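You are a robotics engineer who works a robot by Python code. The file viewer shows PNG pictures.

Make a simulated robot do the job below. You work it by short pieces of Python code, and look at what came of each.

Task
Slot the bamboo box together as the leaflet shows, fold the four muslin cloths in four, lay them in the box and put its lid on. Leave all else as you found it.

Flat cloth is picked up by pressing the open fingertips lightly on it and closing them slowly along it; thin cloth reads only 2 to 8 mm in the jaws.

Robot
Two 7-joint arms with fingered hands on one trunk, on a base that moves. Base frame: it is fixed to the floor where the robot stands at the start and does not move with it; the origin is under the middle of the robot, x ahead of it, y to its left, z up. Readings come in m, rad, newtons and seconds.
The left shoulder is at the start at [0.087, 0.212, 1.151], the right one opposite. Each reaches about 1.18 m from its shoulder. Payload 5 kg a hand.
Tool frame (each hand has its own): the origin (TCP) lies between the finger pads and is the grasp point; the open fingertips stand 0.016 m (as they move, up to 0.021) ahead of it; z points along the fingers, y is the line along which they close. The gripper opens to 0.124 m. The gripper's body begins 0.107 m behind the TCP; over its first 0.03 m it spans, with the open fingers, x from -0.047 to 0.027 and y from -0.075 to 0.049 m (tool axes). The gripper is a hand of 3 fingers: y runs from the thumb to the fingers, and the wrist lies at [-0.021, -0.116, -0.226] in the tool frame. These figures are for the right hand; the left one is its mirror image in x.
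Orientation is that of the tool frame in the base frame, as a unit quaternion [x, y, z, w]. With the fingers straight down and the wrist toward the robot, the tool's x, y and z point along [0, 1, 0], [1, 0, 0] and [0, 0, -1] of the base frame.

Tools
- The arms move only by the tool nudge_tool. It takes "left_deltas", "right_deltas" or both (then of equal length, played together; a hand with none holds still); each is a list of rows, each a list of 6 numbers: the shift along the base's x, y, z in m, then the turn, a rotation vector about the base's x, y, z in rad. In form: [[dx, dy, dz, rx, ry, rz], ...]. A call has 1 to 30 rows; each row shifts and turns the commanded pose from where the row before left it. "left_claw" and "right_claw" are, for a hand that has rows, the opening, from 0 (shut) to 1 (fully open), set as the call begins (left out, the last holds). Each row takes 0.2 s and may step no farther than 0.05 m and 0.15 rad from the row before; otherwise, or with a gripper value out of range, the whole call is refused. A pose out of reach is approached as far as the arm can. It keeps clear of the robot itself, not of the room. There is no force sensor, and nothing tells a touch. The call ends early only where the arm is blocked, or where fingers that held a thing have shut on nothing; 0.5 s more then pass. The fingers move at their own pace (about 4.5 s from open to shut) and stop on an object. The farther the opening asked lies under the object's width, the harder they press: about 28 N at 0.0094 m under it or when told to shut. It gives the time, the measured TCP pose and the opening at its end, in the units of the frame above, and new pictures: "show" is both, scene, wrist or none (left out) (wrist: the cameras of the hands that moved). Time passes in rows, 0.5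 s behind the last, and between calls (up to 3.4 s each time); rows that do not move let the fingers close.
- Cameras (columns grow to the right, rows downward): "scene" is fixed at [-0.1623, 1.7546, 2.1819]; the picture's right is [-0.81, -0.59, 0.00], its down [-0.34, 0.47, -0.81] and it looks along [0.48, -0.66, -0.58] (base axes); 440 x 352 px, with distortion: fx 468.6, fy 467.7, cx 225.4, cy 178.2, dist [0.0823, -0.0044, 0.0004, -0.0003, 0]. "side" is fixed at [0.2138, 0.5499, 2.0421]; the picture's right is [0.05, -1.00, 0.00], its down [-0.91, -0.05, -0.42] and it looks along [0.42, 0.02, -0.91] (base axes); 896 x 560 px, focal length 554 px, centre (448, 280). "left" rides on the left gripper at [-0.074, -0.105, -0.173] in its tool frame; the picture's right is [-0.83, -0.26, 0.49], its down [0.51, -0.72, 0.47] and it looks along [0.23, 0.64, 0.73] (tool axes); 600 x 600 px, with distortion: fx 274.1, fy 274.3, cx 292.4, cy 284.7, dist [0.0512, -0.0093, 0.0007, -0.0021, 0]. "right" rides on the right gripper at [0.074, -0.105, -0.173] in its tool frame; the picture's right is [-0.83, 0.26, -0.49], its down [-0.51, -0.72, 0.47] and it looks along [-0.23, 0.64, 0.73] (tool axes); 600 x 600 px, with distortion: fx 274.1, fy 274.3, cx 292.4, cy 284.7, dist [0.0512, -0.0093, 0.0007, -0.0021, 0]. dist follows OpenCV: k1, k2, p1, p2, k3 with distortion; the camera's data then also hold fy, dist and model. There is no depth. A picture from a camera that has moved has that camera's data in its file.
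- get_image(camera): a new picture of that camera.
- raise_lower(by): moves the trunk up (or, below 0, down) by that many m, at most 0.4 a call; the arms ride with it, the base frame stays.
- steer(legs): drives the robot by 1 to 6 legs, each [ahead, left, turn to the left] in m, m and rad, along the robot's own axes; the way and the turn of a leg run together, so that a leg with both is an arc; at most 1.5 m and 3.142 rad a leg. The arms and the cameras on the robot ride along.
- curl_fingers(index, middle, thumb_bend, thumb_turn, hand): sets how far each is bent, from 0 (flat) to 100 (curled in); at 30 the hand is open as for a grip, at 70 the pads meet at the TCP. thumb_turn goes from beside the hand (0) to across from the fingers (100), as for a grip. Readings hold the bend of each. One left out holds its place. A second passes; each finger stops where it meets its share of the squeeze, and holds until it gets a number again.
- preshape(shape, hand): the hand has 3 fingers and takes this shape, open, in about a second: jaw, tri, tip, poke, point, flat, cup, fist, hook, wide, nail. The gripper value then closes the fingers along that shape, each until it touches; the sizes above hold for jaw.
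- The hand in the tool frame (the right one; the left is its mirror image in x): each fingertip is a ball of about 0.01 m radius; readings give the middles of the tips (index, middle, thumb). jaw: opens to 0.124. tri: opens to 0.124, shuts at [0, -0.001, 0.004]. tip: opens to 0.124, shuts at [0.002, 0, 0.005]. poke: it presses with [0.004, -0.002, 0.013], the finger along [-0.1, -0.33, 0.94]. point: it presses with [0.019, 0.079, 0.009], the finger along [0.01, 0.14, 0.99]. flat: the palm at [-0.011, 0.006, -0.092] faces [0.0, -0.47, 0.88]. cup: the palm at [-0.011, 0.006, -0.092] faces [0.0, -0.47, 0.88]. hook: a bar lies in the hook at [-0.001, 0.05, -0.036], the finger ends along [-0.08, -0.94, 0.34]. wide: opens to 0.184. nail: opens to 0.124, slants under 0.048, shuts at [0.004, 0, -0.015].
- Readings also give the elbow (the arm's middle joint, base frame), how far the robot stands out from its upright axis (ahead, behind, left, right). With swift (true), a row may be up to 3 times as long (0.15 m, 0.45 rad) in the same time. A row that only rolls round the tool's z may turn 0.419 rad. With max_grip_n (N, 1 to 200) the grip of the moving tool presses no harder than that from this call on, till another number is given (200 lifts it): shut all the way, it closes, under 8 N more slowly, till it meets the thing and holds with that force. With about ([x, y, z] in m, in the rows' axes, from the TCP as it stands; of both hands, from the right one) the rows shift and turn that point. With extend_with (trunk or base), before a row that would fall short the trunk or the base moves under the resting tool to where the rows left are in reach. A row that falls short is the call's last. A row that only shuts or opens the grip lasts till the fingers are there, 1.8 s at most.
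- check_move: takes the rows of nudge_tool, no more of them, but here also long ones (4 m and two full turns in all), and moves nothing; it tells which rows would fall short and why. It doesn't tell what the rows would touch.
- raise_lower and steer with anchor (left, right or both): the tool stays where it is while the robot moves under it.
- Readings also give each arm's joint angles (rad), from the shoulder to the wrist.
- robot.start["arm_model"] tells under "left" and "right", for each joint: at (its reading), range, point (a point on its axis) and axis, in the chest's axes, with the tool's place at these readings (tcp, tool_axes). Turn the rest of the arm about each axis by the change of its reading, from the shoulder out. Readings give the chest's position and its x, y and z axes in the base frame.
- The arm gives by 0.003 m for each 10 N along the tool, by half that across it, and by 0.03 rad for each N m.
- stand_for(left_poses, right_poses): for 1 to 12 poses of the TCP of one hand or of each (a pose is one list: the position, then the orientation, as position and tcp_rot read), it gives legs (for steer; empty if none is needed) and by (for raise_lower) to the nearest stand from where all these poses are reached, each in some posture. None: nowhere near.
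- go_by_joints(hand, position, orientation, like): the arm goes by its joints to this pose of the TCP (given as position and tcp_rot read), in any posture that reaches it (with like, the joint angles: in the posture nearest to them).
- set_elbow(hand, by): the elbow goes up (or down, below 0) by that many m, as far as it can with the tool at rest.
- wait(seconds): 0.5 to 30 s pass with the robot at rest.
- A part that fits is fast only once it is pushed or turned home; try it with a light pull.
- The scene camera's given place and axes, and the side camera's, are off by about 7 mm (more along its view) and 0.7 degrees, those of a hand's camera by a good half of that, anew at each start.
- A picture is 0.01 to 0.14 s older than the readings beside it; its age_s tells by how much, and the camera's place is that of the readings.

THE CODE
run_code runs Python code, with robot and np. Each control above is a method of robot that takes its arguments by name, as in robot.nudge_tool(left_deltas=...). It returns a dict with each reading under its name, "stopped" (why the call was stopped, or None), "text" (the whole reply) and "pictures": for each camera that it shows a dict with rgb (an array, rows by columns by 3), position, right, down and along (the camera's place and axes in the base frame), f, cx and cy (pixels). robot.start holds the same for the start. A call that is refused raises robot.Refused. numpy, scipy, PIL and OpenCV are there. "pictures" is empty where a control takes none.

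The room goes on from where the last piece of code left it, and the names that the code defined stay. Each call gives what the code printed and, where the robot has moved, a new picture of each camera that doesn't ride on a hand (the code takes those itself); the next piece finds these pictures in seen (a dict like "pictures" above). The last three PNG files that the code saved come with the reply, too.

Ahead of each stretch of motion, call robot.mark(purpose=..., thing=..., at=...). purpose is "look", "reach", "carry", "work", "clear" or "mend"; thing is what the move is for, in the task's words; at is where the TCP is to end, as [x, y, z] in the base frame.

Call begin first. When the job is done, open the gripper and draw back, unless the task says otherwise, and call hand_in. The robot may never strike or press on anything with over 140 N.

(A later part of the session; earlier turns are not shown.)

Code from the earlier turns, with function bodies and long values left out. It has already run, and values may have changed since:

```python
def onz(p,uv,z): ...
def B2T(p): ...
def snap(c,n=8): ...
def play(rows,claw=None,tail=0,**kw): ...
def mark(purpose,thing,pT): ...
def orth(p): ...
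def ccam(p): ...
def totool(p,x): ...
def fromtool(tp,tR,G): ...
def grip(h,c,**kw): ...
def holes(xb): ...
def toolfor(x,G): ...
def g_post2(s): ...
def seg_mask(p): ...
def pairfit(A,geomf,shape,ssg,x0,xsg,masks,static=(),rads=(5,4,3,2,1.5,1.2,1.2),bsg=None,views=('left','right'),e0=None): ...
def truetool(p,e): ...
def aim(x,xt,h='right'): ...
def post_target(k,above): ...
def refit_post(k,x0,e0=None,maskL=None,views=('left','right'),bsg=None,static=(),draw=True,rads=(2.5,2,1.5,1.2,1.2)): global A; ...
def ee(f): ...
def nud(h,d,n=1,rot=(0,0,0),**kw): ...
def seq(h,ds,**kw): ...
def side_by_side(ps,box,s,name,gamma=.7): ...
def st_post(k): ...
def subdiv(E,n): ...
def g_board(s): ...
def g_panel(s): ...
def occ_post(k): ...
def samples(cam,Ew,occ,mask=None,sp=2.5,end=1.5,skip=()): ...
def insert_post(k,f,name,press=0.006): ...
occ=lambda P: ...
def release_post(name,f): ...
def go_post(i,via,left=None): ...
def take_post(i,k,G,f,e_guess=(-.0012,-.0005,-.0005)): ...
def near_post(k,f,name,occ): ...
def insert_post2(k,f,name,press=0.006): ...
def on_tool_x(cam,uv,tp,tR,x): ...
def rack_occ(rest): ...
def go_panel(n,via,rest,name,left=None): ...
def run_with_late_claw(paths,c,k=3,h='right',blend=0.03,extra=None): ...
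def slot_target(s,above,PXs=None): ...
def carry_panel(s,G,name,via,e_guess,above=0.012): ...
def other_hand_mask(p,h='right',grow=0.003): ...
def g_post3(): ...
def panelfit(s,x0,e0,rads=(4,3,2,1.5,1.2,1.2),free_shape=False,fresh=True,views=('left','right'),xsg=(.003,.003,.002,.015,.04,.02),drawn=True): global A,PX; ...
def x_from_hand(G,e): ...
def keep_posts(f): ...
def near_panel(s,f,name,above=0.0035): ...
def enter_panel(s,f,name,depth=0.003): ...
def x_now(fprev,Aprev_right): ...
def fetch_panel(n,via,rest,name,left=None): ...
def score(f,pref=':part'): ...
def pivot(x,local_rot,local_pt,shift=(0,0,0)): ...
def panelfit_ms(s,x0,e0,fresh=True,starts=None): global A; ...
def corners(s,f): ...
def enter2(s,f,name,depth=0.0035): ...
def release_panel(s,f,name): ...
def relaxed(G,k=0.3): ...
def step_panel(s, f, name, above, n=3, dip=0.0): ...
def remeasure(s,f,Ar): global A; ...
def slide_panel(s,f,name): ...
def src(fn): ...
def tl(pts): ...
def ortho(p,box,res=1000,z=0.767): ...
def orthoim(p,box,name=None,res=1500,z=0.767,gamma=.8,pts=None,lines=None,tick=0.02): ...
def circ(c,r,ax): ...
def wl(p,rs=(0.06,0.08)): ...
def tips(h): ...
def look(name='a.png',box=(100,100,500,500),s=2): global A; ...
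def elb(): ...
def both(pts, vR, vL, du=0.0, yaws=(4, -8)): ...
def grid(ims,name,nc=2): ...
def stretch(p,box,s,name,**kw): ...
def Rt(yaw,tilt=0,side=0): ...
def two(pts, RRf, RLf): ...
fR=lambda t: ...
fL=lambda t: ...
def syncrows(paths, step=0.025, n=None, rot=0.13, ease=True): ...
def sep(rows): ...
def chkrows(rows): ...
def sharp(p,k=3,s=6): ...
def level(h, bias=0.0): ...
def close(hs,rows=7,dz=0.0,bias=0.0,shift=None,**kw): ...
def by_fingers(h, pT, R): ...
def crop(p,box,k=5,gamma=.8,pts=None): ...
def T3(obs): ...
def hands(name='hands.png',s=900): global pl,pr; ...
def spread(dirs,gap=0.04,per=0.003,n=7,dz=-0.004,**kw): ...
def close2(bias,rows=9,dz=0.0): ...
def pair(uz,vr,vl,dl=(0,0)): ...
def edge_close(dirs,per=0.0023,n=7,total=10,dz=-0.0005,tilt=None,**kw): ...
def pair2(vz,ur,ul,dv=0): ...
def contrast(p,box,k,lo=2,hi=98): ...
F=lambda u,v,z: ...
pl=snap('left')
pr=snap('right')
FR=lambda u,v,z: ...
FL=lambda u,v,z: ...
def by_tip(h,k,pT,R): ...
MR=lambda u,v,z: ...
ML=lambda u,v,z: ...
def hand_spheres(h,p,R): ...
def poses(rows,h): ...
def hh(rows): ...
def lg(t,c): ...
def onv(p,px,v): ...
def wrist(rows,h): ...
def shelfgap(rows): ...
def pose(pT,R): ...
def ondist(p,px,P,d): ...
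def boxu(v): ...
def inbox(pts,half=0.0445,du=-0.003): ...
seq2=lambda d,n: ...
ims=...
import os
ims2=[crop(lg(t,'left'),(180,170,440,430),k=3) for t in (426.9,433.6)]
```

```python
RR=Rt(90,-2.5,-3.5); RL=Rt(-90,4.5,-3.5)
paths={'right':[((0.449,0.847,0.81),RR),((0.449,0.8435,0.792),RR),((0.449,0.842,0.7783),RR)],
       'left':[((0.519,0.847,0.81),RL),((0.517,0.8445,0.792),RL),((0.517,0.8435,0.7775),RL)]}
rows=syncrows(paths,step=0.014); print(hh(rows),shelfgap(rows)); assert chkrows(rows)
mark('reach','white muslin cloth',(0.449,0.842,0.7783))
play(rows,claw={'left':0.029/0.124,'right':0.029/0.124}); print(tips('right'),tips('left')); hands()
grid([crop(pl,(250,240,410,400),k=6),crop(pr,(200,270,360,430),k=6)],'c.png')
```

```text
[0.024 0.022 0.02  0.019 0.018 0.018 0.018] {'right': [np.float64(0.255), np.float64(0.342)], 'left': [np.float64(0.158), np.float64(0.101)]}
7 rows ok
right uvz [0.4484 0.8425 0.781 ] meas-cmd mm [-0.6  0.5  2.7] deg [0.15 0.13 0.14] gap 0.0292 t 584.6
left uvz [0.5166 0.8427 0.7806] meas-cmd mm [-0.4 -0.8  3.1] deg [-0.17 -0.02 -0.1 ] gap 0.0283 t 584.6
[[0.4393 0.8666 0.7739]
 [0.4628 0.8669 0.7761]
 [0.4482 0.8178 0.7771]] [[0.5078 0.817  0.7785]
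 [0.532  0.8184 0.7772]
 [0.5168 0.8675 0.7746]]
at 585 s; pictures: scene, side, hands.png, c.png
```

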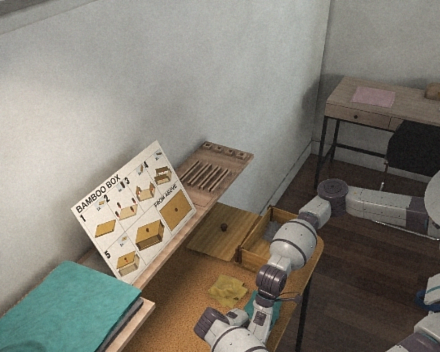

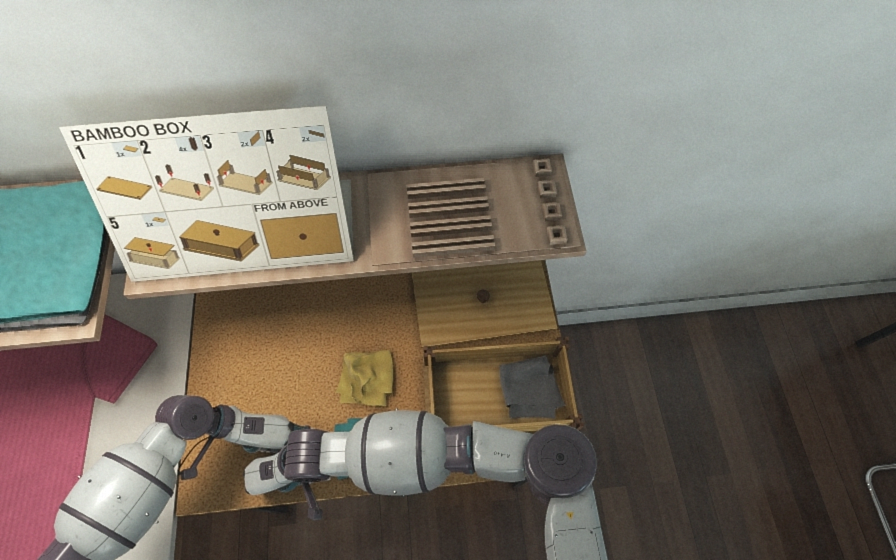

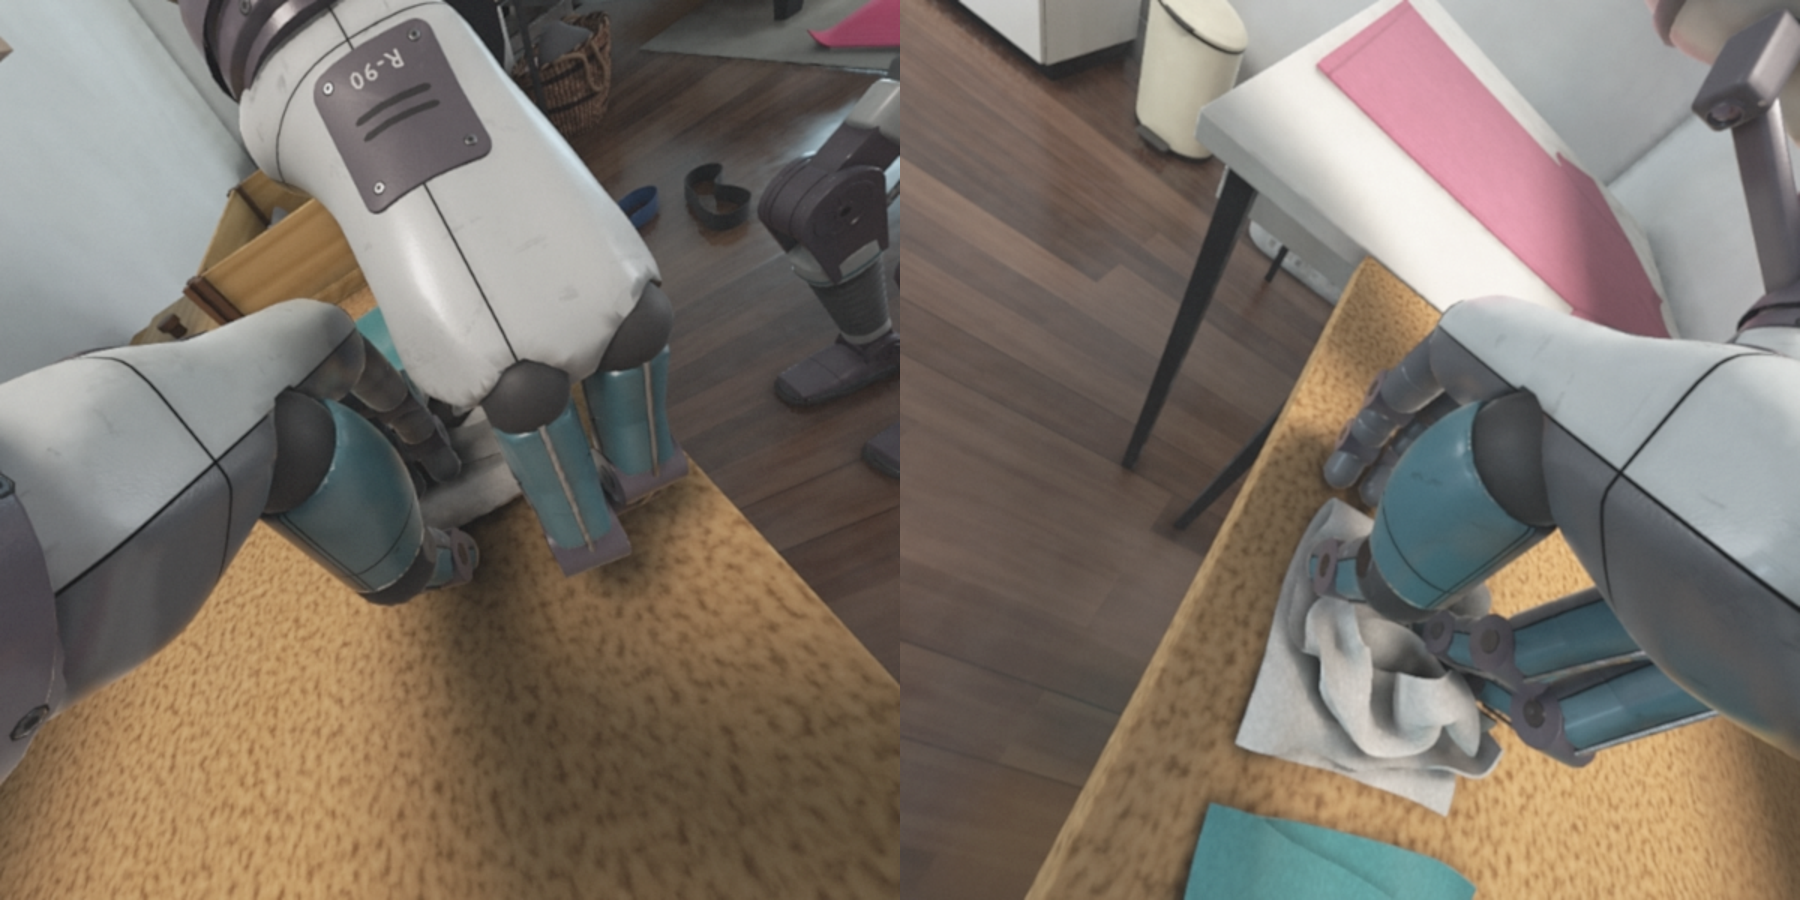

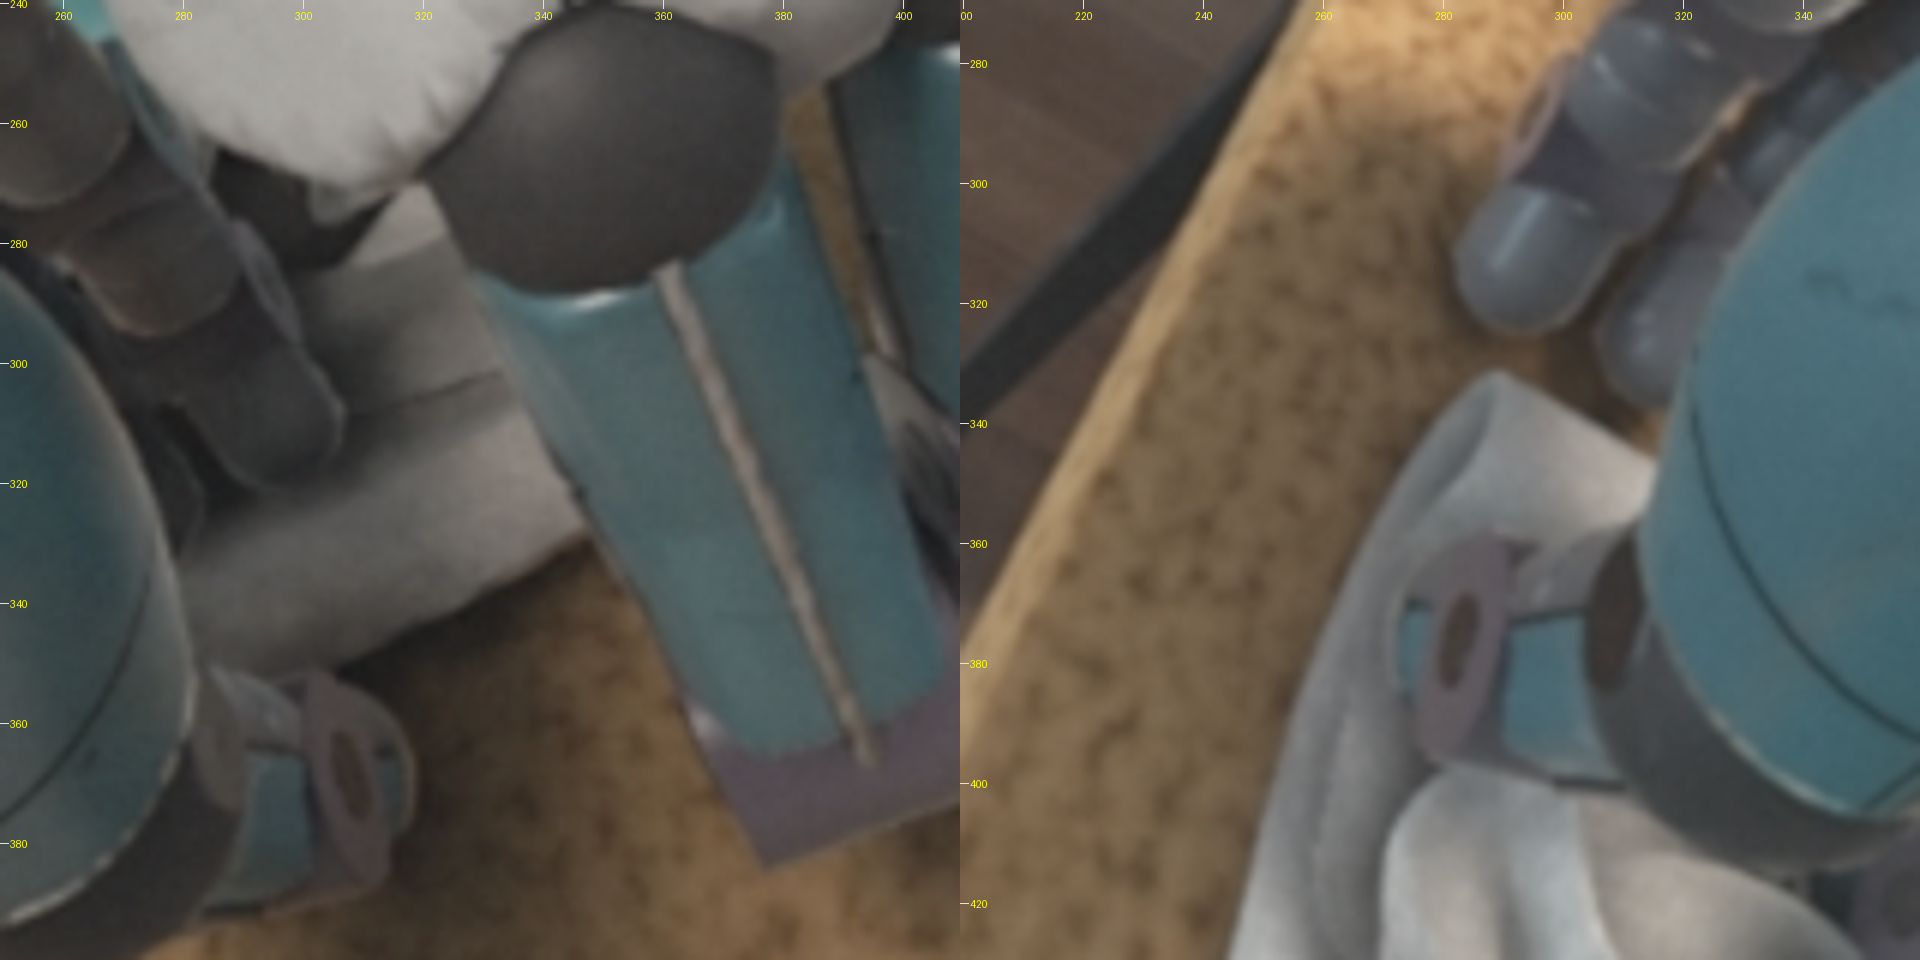

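```python
mark('carry','white muslin cloth',(0.449,0.815,0.83))
edge_close({'right':(0,-1),'left':(0,-1)},per=0.0023,n=5,total=8,dz=0.0,max_grip_n=25)
RR=Rt(90,0,-3.5); RL=Rt(-90,0,-3.5)
paths={'right':[((0.449,0.829,0.795),RR),((0.451,0.822,0.83),RR)],'left':[((0.517,0.830,0.795),RL),((0.520,0.823,0.83),RL)]}
rows=syncrows(paths,step=0.015); play(rows); hands()
grid([crop(pl,(230,220,470,460),k=4),crop(pr,(160,280,400,520),k=4)],'c.png')
```

```text
right uvz [0.448  0.8312 0.7805] meas-cmd mm [-1.   0.7  2.2] deg [ 0.02 -0.09  0.14] gap 0.0 t 586.7
left uvz [0.5177 0.8318 0.7809] meas-cmd mm [ 0.7 -0.2  3.4] deg [ 0.05 -0.16 -0.1 ] gap 0.0036 t 586.7
right [[0.4382, 0.8336, 0.7756], [0.4648, 0.8393, 0.7761], [0.4512, 0.8199, 0.7784]] [71.0, 70.0, 69.0, 100.0]
left [[0.5079, 0.8207, 0.7787], [0.5323, 0.8199, 0.7755], [0.5163, 0.8419, 0.7777]] [70.0, 69.0, 70.0, 100.0]
right uvz [0.4507 0.8221 0.8306] meas-cmd mm [-0.3  0.1  0.6] deg [-0.16  0.18  0.09] gap 0.0 t 588.5
left uvz [0.5196 0.8234 0.8299] meas-cmd mm [-0.4  0.4 -0.1] deg [ 0.05 -0.05 -0.02] gap 0.0031 t 588.5
at 589 s; pictures: scene, side, hands.png, c.png
```

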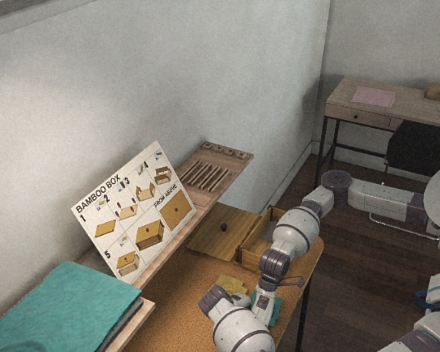

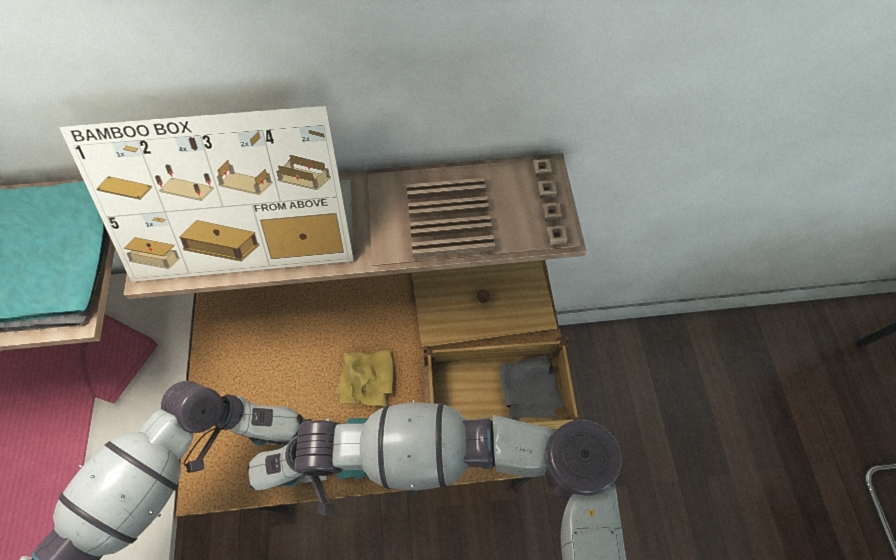

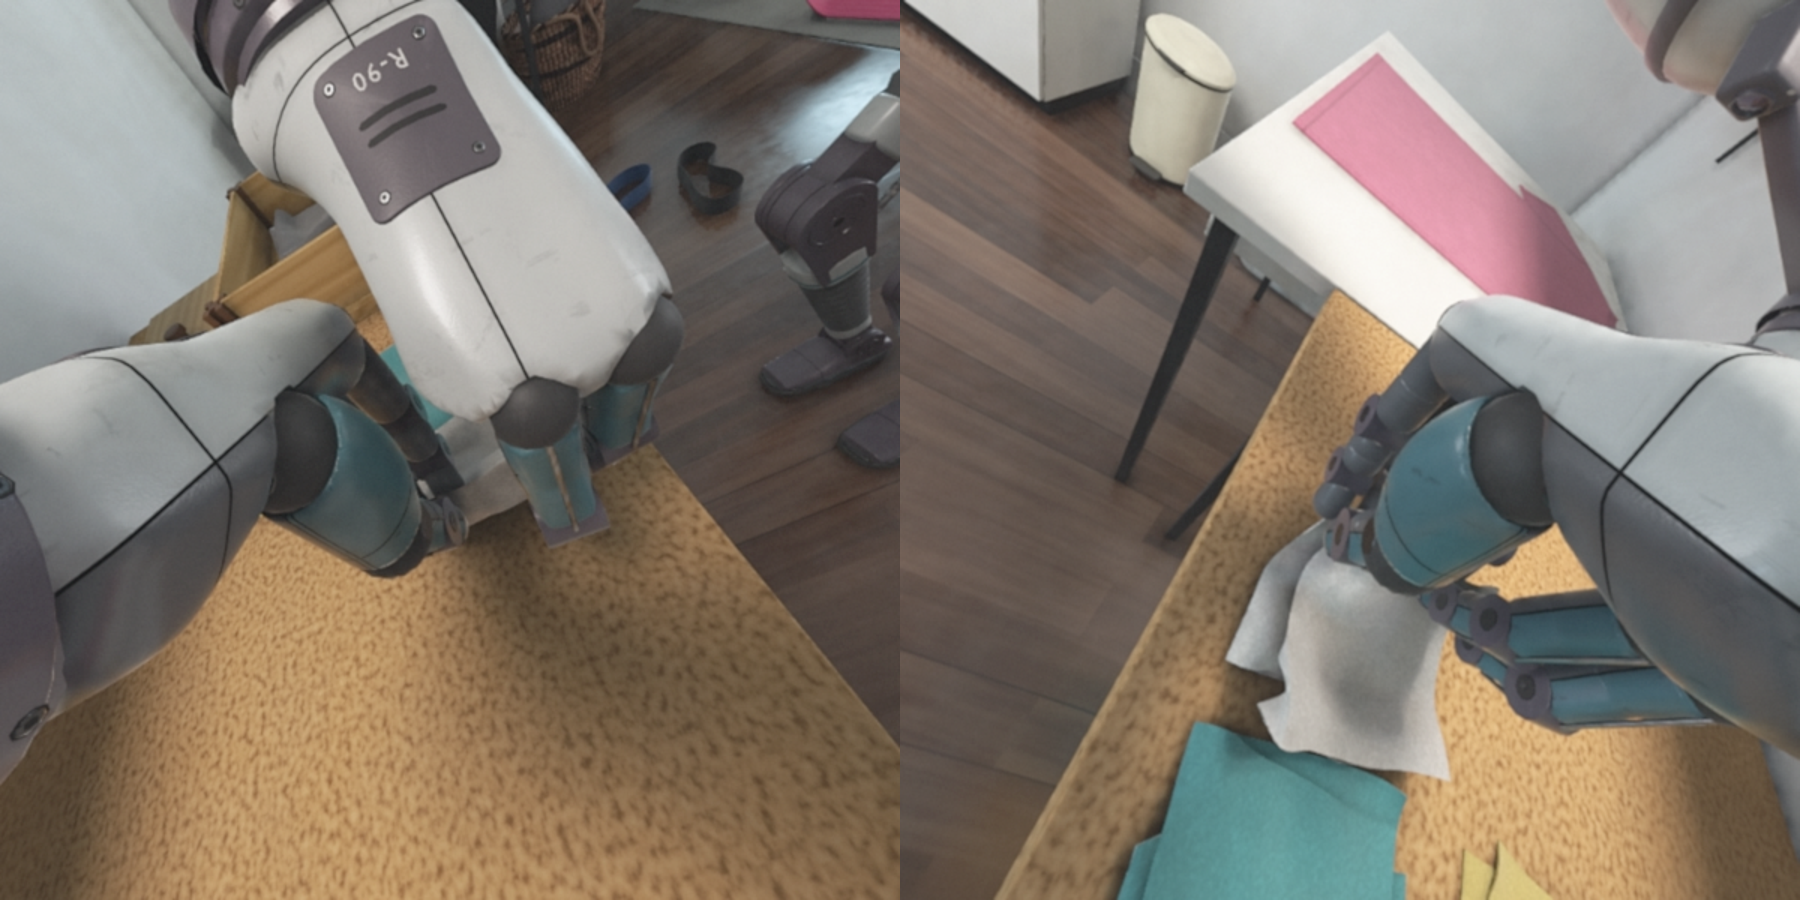

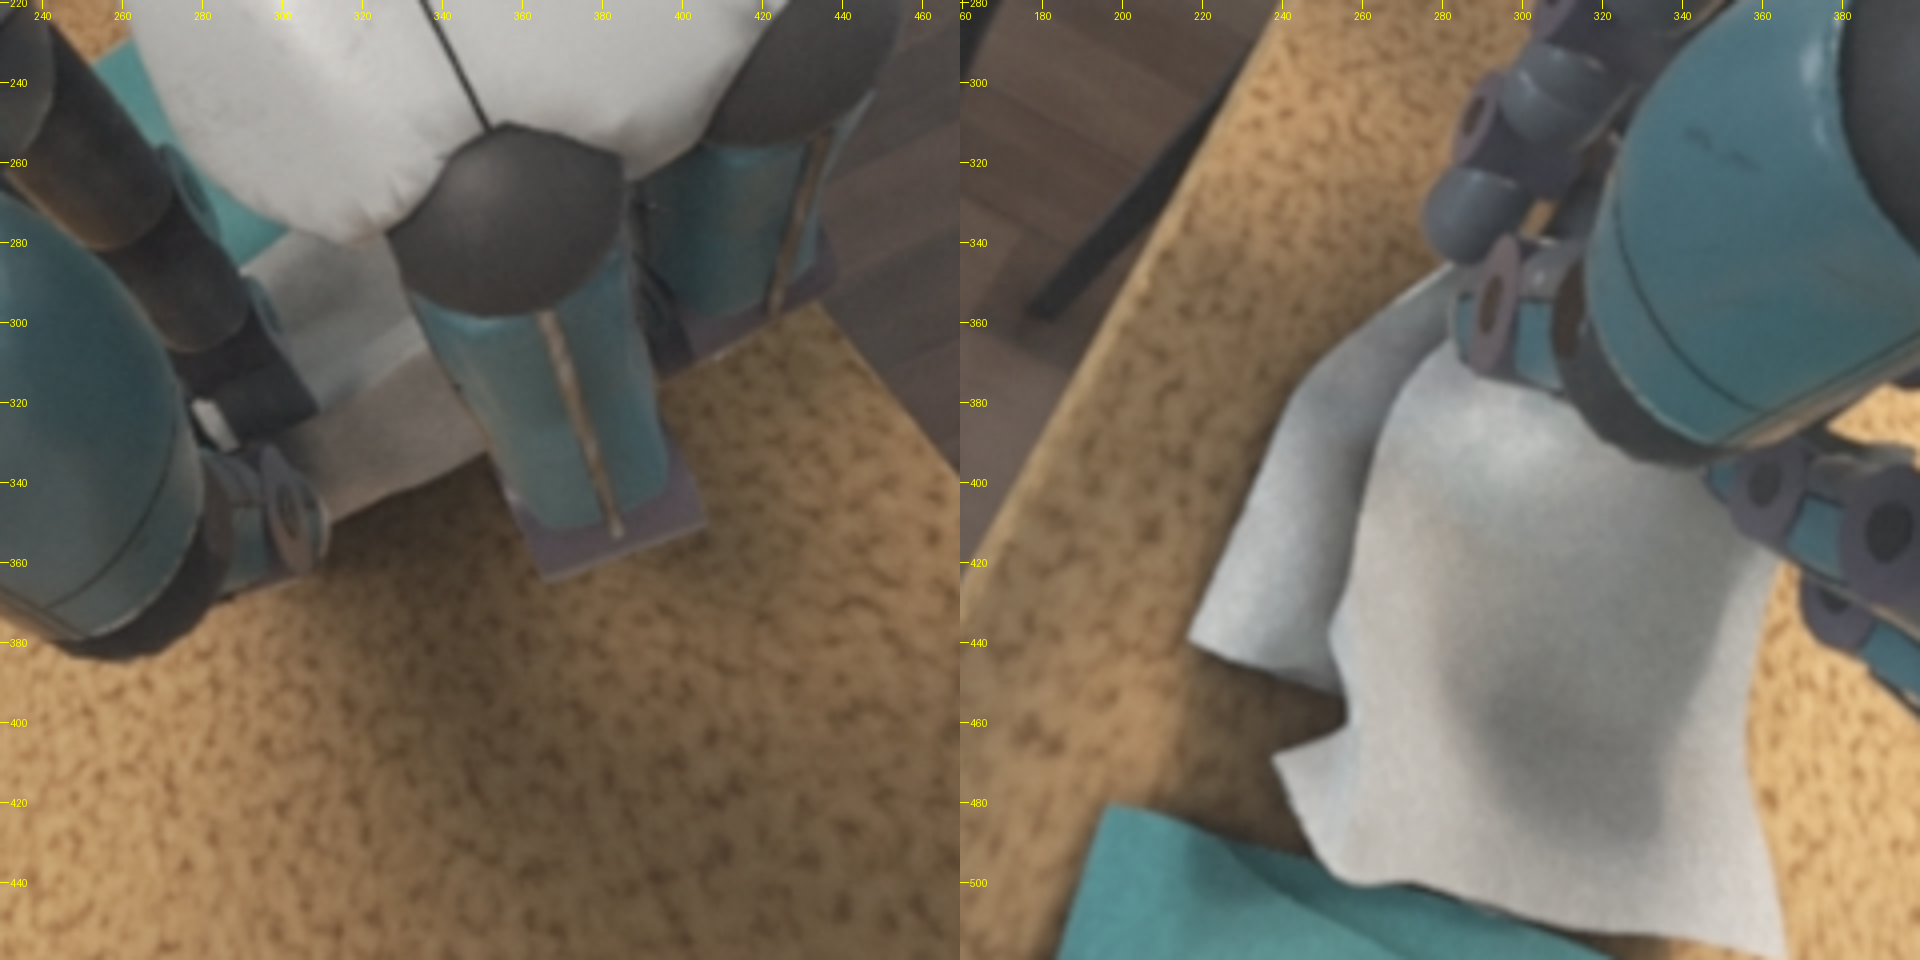

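```python
paths={'right':[((0.458,0.812,0.89),RR),((0.475,0.775,0.955),RR),((0.515,0.69,0.995),RR),((0.548,0.60,1.0),RR)],
       'left':[((0.527,0.812,0.89),RL),((0.544,0.775,0.955),RL),((0.584,0.69,0.995),RL),((0.617,0.60,1.0),RL)]}
rows=syncrows(paths,step=0.03); print(hh(rows).min(),shelfgap(rows)); assert chkrows(rows)
mark('carry','white muslin cloth',(0.548,0.60,1.0))
play(rows,tail=1); elb(); ps=snap('side'); pc=snap('scene',16); hands()
grid([crop(pl,(260,240,490,470),k=4),crop(pr,(160,270,390,500),k=4)],'c.png')
crop(ps,(340,350,450,450),k=7).save('d.png')
```

```text
0.019 {'right': [np.float64(0.164), np.float64(0.368)], 'left': [np.float64(0.067), np.float64(0.124)]}
13 rows ok
right uvz [0.5481 0.6    1.0003] meas-cmd mm [ 0.1 -0.   0.3] deg [-0.04  0.17  0.1 ] gap 0.0 t 592.0
left uvz [0.6172 0.6002 1.    ] meas-cmd mm [0.2 0.2 0. ] deg [ 0.06  0.06 -0.02] gap 0.0031 t 592.0
elbows [0.3211 1.0075 1.187 ] [0.3307 0.1076 1.1639]
at 593 s; pictures: scene, side, hands.png, c.png, d.png
```

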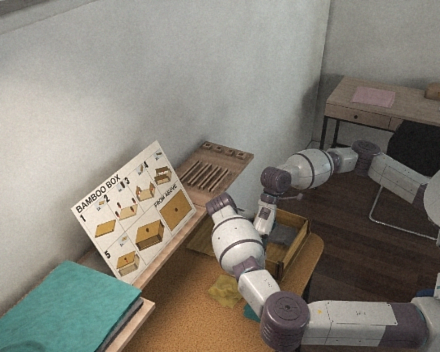

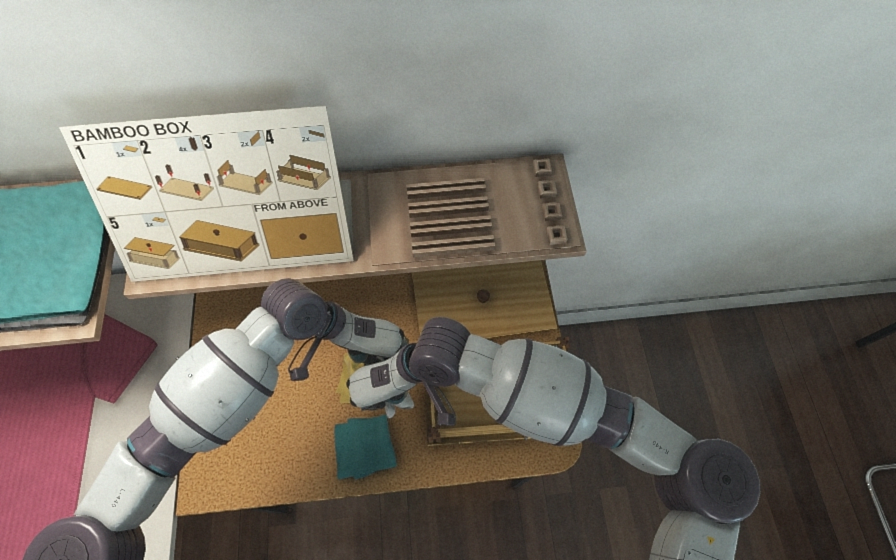

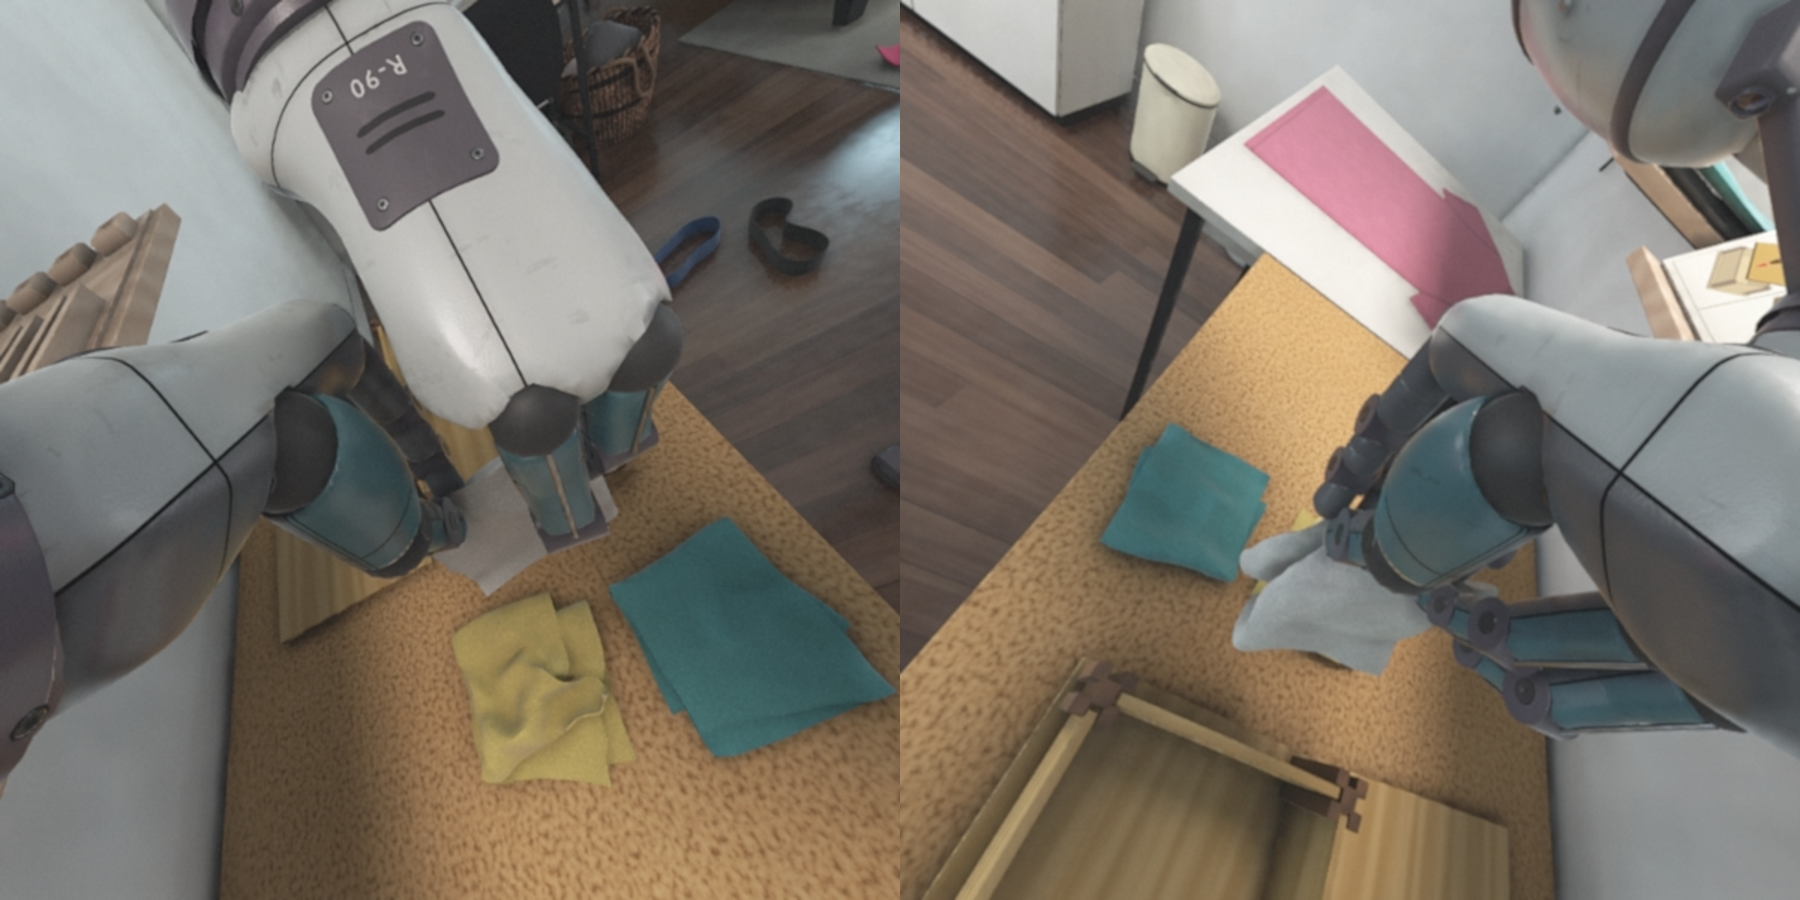

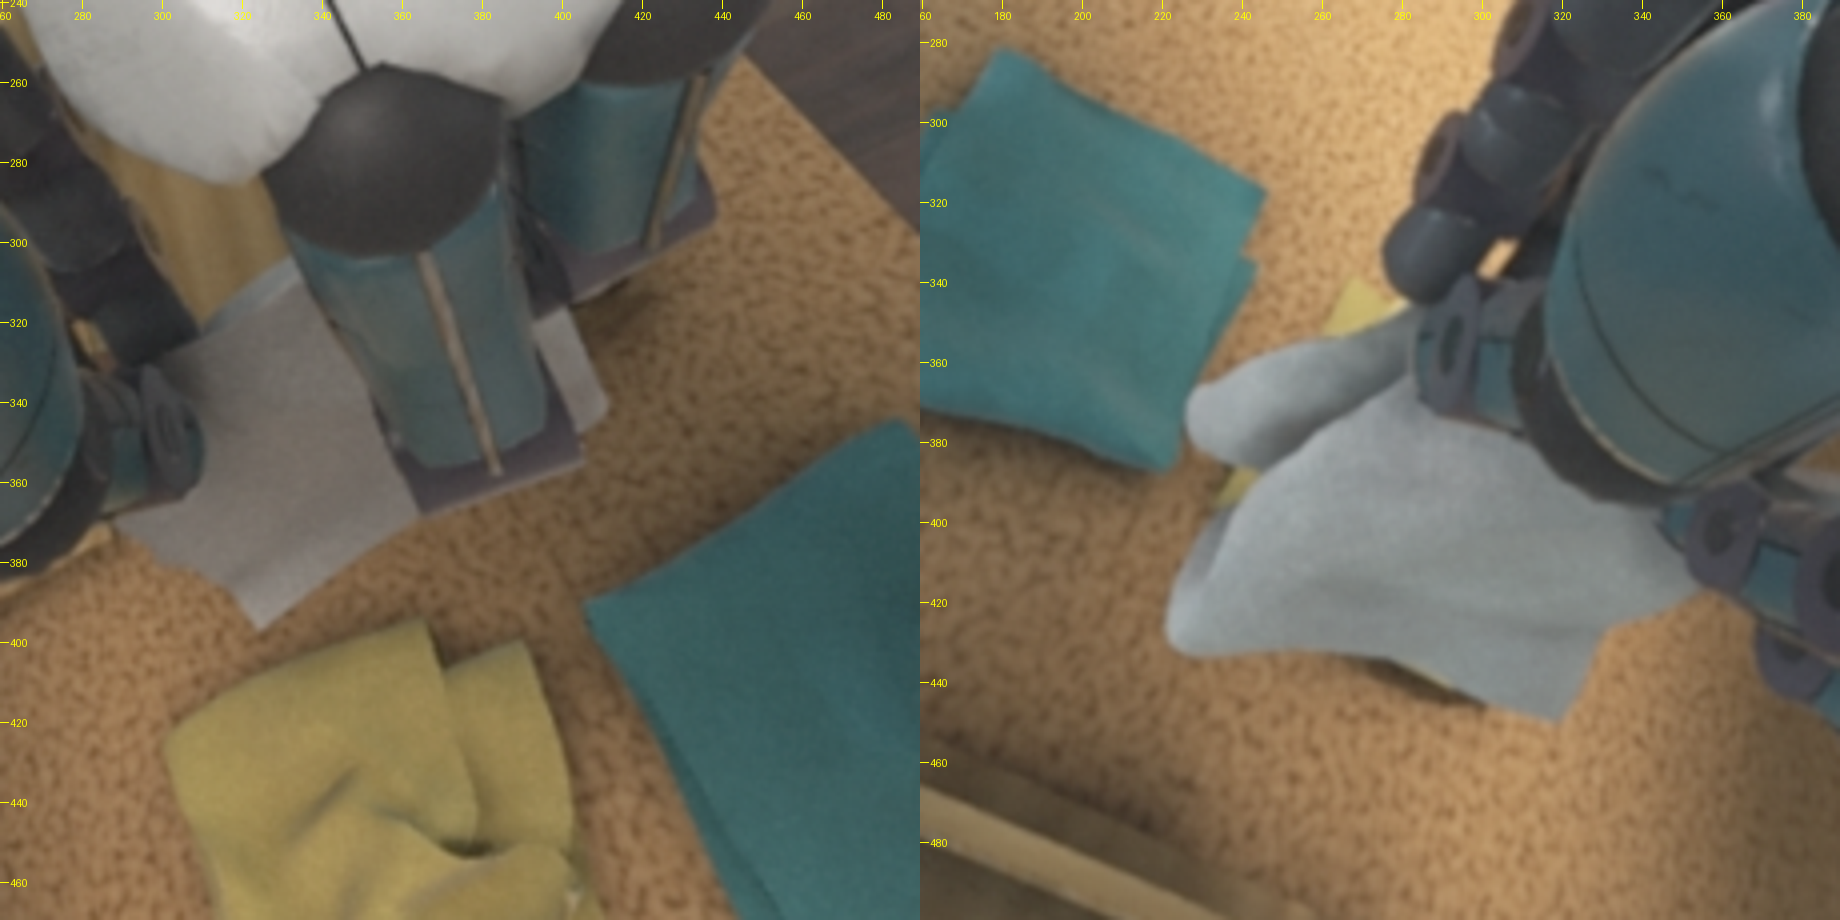

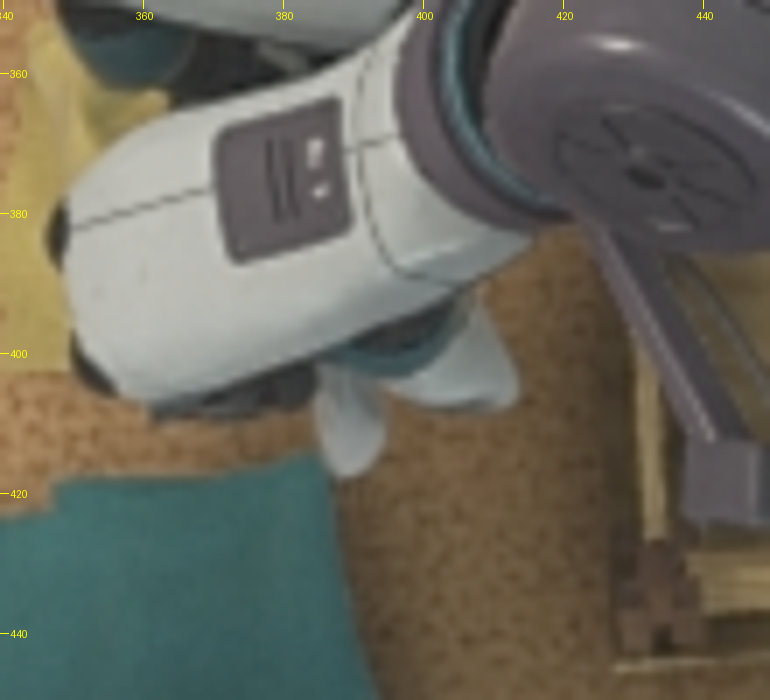

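```python
print('base near',T3([(pl,(411,341)),(pr,(227,372))]),T3([(pl,(411,341)),(pr,(227,372)),(ps,(388,417))]))
print('top near',T3([(pr,(223,430)),(ps,(413,406))]))
PR=np.array((0.548,0.60,0.995)); PL=np.array((0.617,0.60,0.995))
for d in (0.11,0.125): print(d,ondist(pr,(223,430),PR,d),ondist(pr,(319,449),PL,d))
print(ondist(pl,(324,396),PL,0.09))
p=lg(588.5,'right'); 
for px in [(216,438),(238,469),(255,500),(365,518)]: print(px,[B2T(onz(ccam(p),np.array([px],float),z)[0]).round(3).tolist() for z in (0.767,0.78)])
```

```text
base near (array([0.5311, 0.5974, 0.8886]), [array([-4.6, -0.1]), array([-2.6, -3.3])]) (array([0.5321, 0.5979, 0.8899]), [array([-5.4,  0.3]), array([-1.1, -3.6]), array([0.4, 1. ])])
top near (array([0.547 , 0.5445, 0.9101]), [array([-0.1, -0.2]), array([ 0. , -0.1])])
0.11 [0.551 0.547 0.899] [0.655 0.567 0.898]
0.125 [0.557 0.55  0.881] [0.665 0.57  0.884]
[0.627 0.619 0.908]
(216, 438) [[0.439, 0.755, 0.767], [0.435, 0.753, 0.78]]
(238, 469) [[0.463, 0.743, 0.767], [0.458, 0.742, 0.78]]
(255, 500) [[0.483, 0.731, 0.767], [0.477, 0.73, 0.78]]
(365, 518) [[0.589, 0.747, 0.767], [0.576, 0.746, 0.78]]
at 593 s; pictures: none, as the robot has not moved
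```

```python
RR=Rt(88,0,-1.5); RL=Rt(-92,0,-5)
p1=inbox([(0.42,1.0),(0.25,0.998),(0.182,0.985),(0.158,0.952),(0.165,0.917)],half=0.035,du=-0.007)
rows=syncrows(p1,step=0.035); print(hh(rows).min(),shelfgap(rows)); assert chkrows(rows)
mark('carry','white muslin cloth',(0.543,0.333,0.81))
play(rows); elb()
p2=inbox([(0.198,0.898),(0.240,0.883),(0.280,0.861),(0.311,0.833),(0.329,0.812)],half=0.035,du=-0.007)
rows=syncrows(p2,step=0.016); print(hh(rows).min(),shelfgap(rows)); assert chkrows(rows)
play(rows); ps=snap('side'); hands()
grid([orthoim(p,(0.48,0.70,0.18,0.42),res=3600,z=0.79,gamma=0.55) for p in (pl,pr)],'o2.png')
```

```text
0.018 {'right': [np.float64(0.162), np.float64(0.552)], 'left': [np.float64(0.058), np.float64(0.308)]}
16 rows ok
right uvz [0.5375 0.1651 0.9175] meas-cmd mm [-0.1  0.1  0.5] deg [0.15 0.11 0.03] gap 0.0 t 596.9
left uvz [0.6077 0.1643 0.9174] meas-cmd mm [ 0.1 -0.7  0.4] deg [-0.    0.28  0.03] gap 0.0031 t 596.9
elbows [0.3676 0.6172 1.148 ] [ 0.1288 -0.0877  1.1232]
0.018 {'right': [np.float64(0.166), np.float64(0.809)], 'left': [np.float64(0.062), np.float64(0.57)]}
14 rows ok
right uvz [0.5428 0.3299 0.8126] meas-cmd mm [-0.4  0.9  0.6] deg [0.14 0.11 0.14] gap 0.0 t 600.4
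left uvz [0.6135 0.3292 0.813 ] meas-cmd mm [0.3 0.2 1. ] deg [-0.12  0.18  0.15] gap 0.0031 t 600.4
at 600 s; pictures: scene, side, hands.png, o2.png
```

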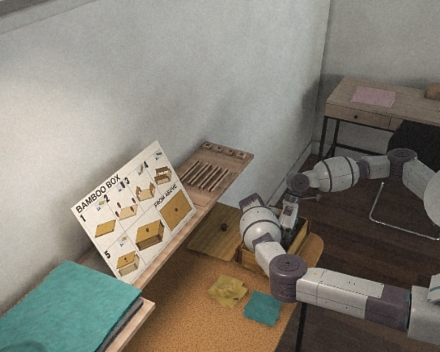

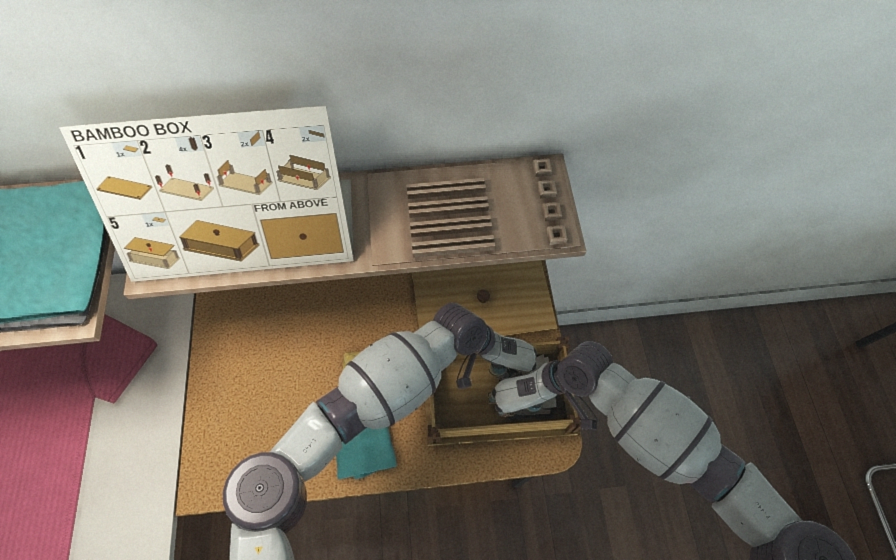

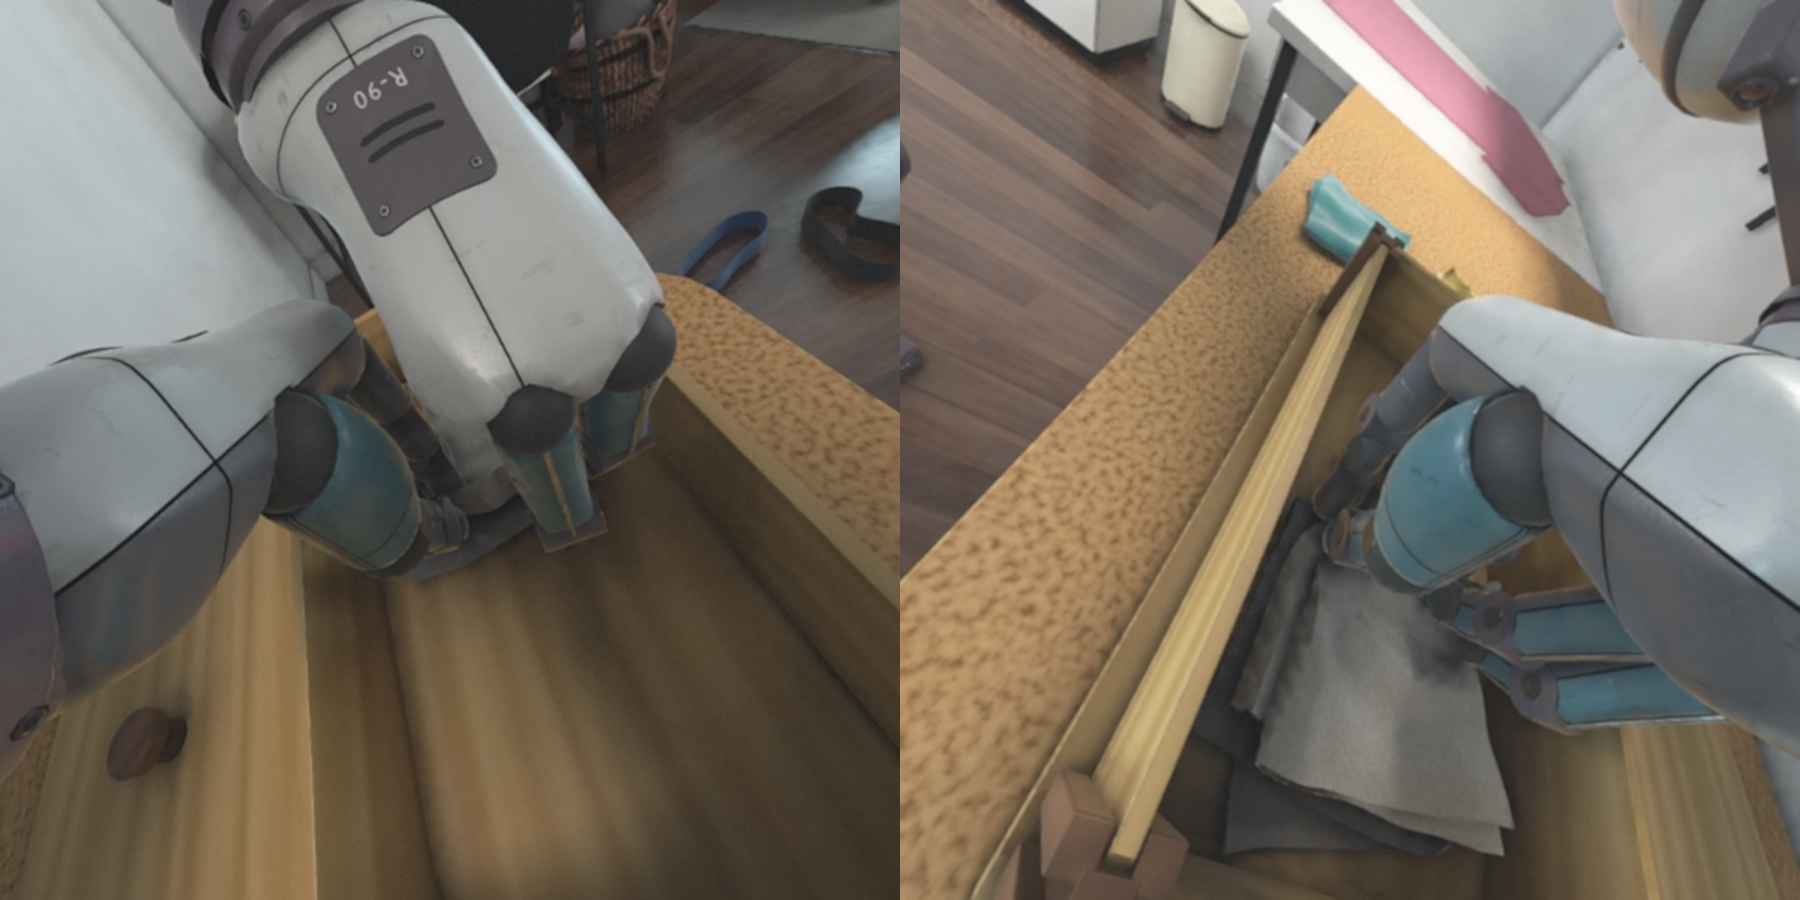

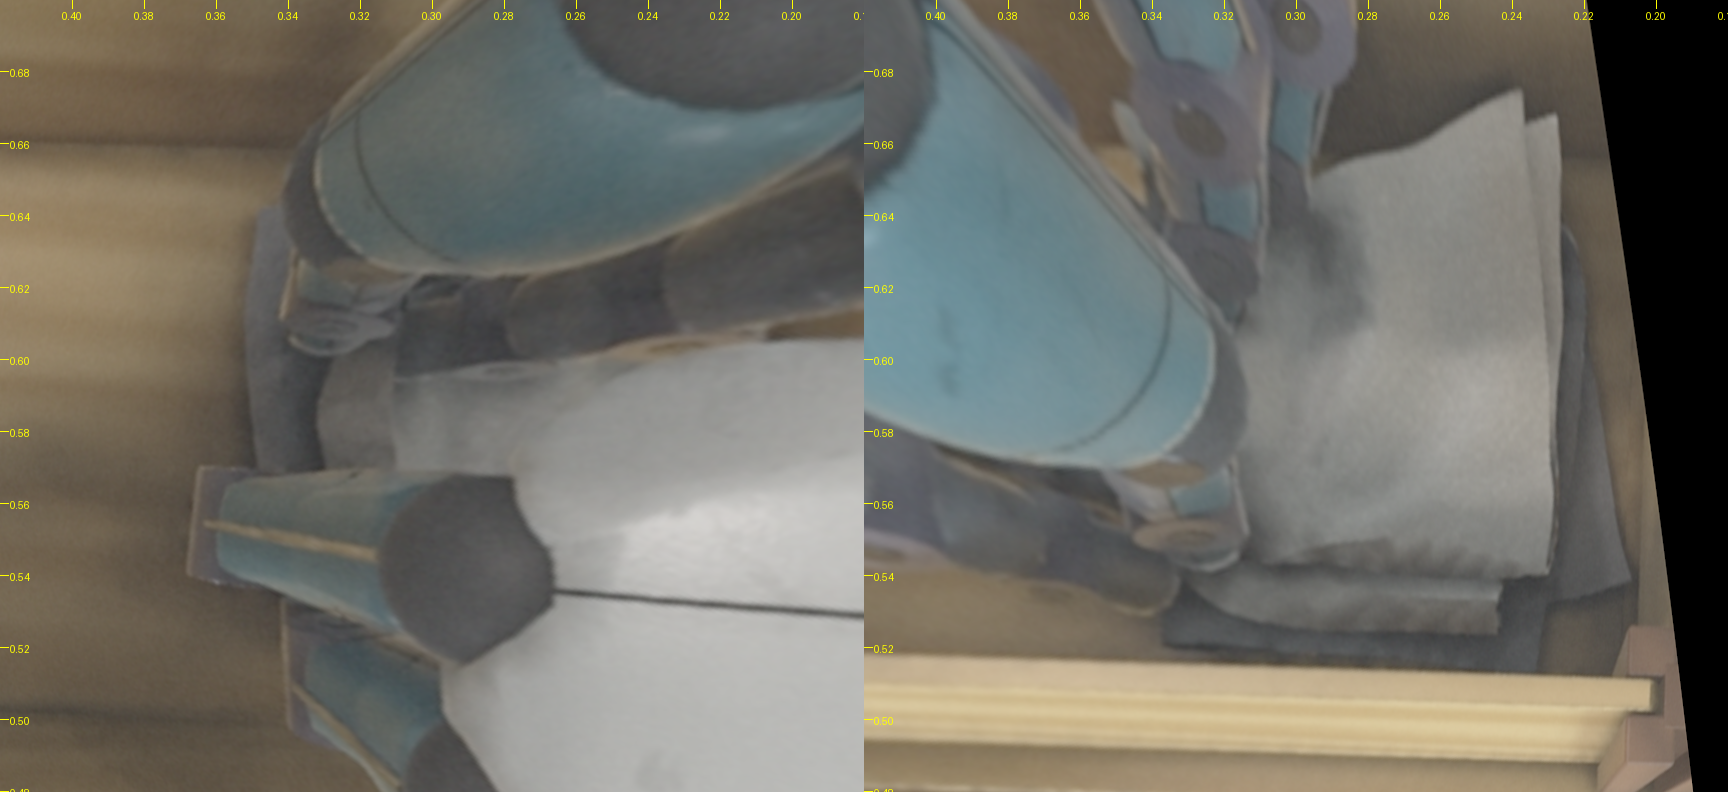

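```python
mark('clear','white muslin cloth',(0.543,0.35,0.804))
play(seq2((0,0.001,-0.006),2))
spread({'right':(0.0,1),'left':(0.08,1)},gap=0.04,per=0.003,n=7,dz=-0.0015)
hands()
grid([orthoim(p,(0.48,0.70,0.18,0.42),res=3600,z=0.79,gamma=0.55) for p in (pl,pr)],'o2.png')
```

```text
left uvz [0.6137 0.3304 0.8071] meas-cmd mm [0.5 0.4 1.1] deg [-0.12  0.18  0.15] gap 0.0031 t 601.0
right uvz [0.5439 0.3307 0.8072] meas-cmd mm [0.7 0.7 1.2] deg [ 0.25 -0.02  0.14] gap 0.0 t 601.0
right uvz [0.5437 0.3519 0.8047] meas-cmd mm [0.5 0.9 0.2] deg [0.14 0.11 0.14] gap 0.0403 t 602.9
left uvz [0.6158 0.351  0.8054] meas-cmd mm [1.  0.  0.9] deg [-0.12  0.18  0.15] gap 0.0398 t 602.9
right [[0.5362, 0.3824, 0.8001], [0.5609, 0.3805, 0.7995], [0.5431, 0.3203, 0.8]]
left [[0.6056, 0.3207, 0.8014], [0.6304, 0.3209, 0.7988], [0.6158, 0.3817, 0.8011]]
at 603 s; pictures: scene, side, hands.png, o2.png
```

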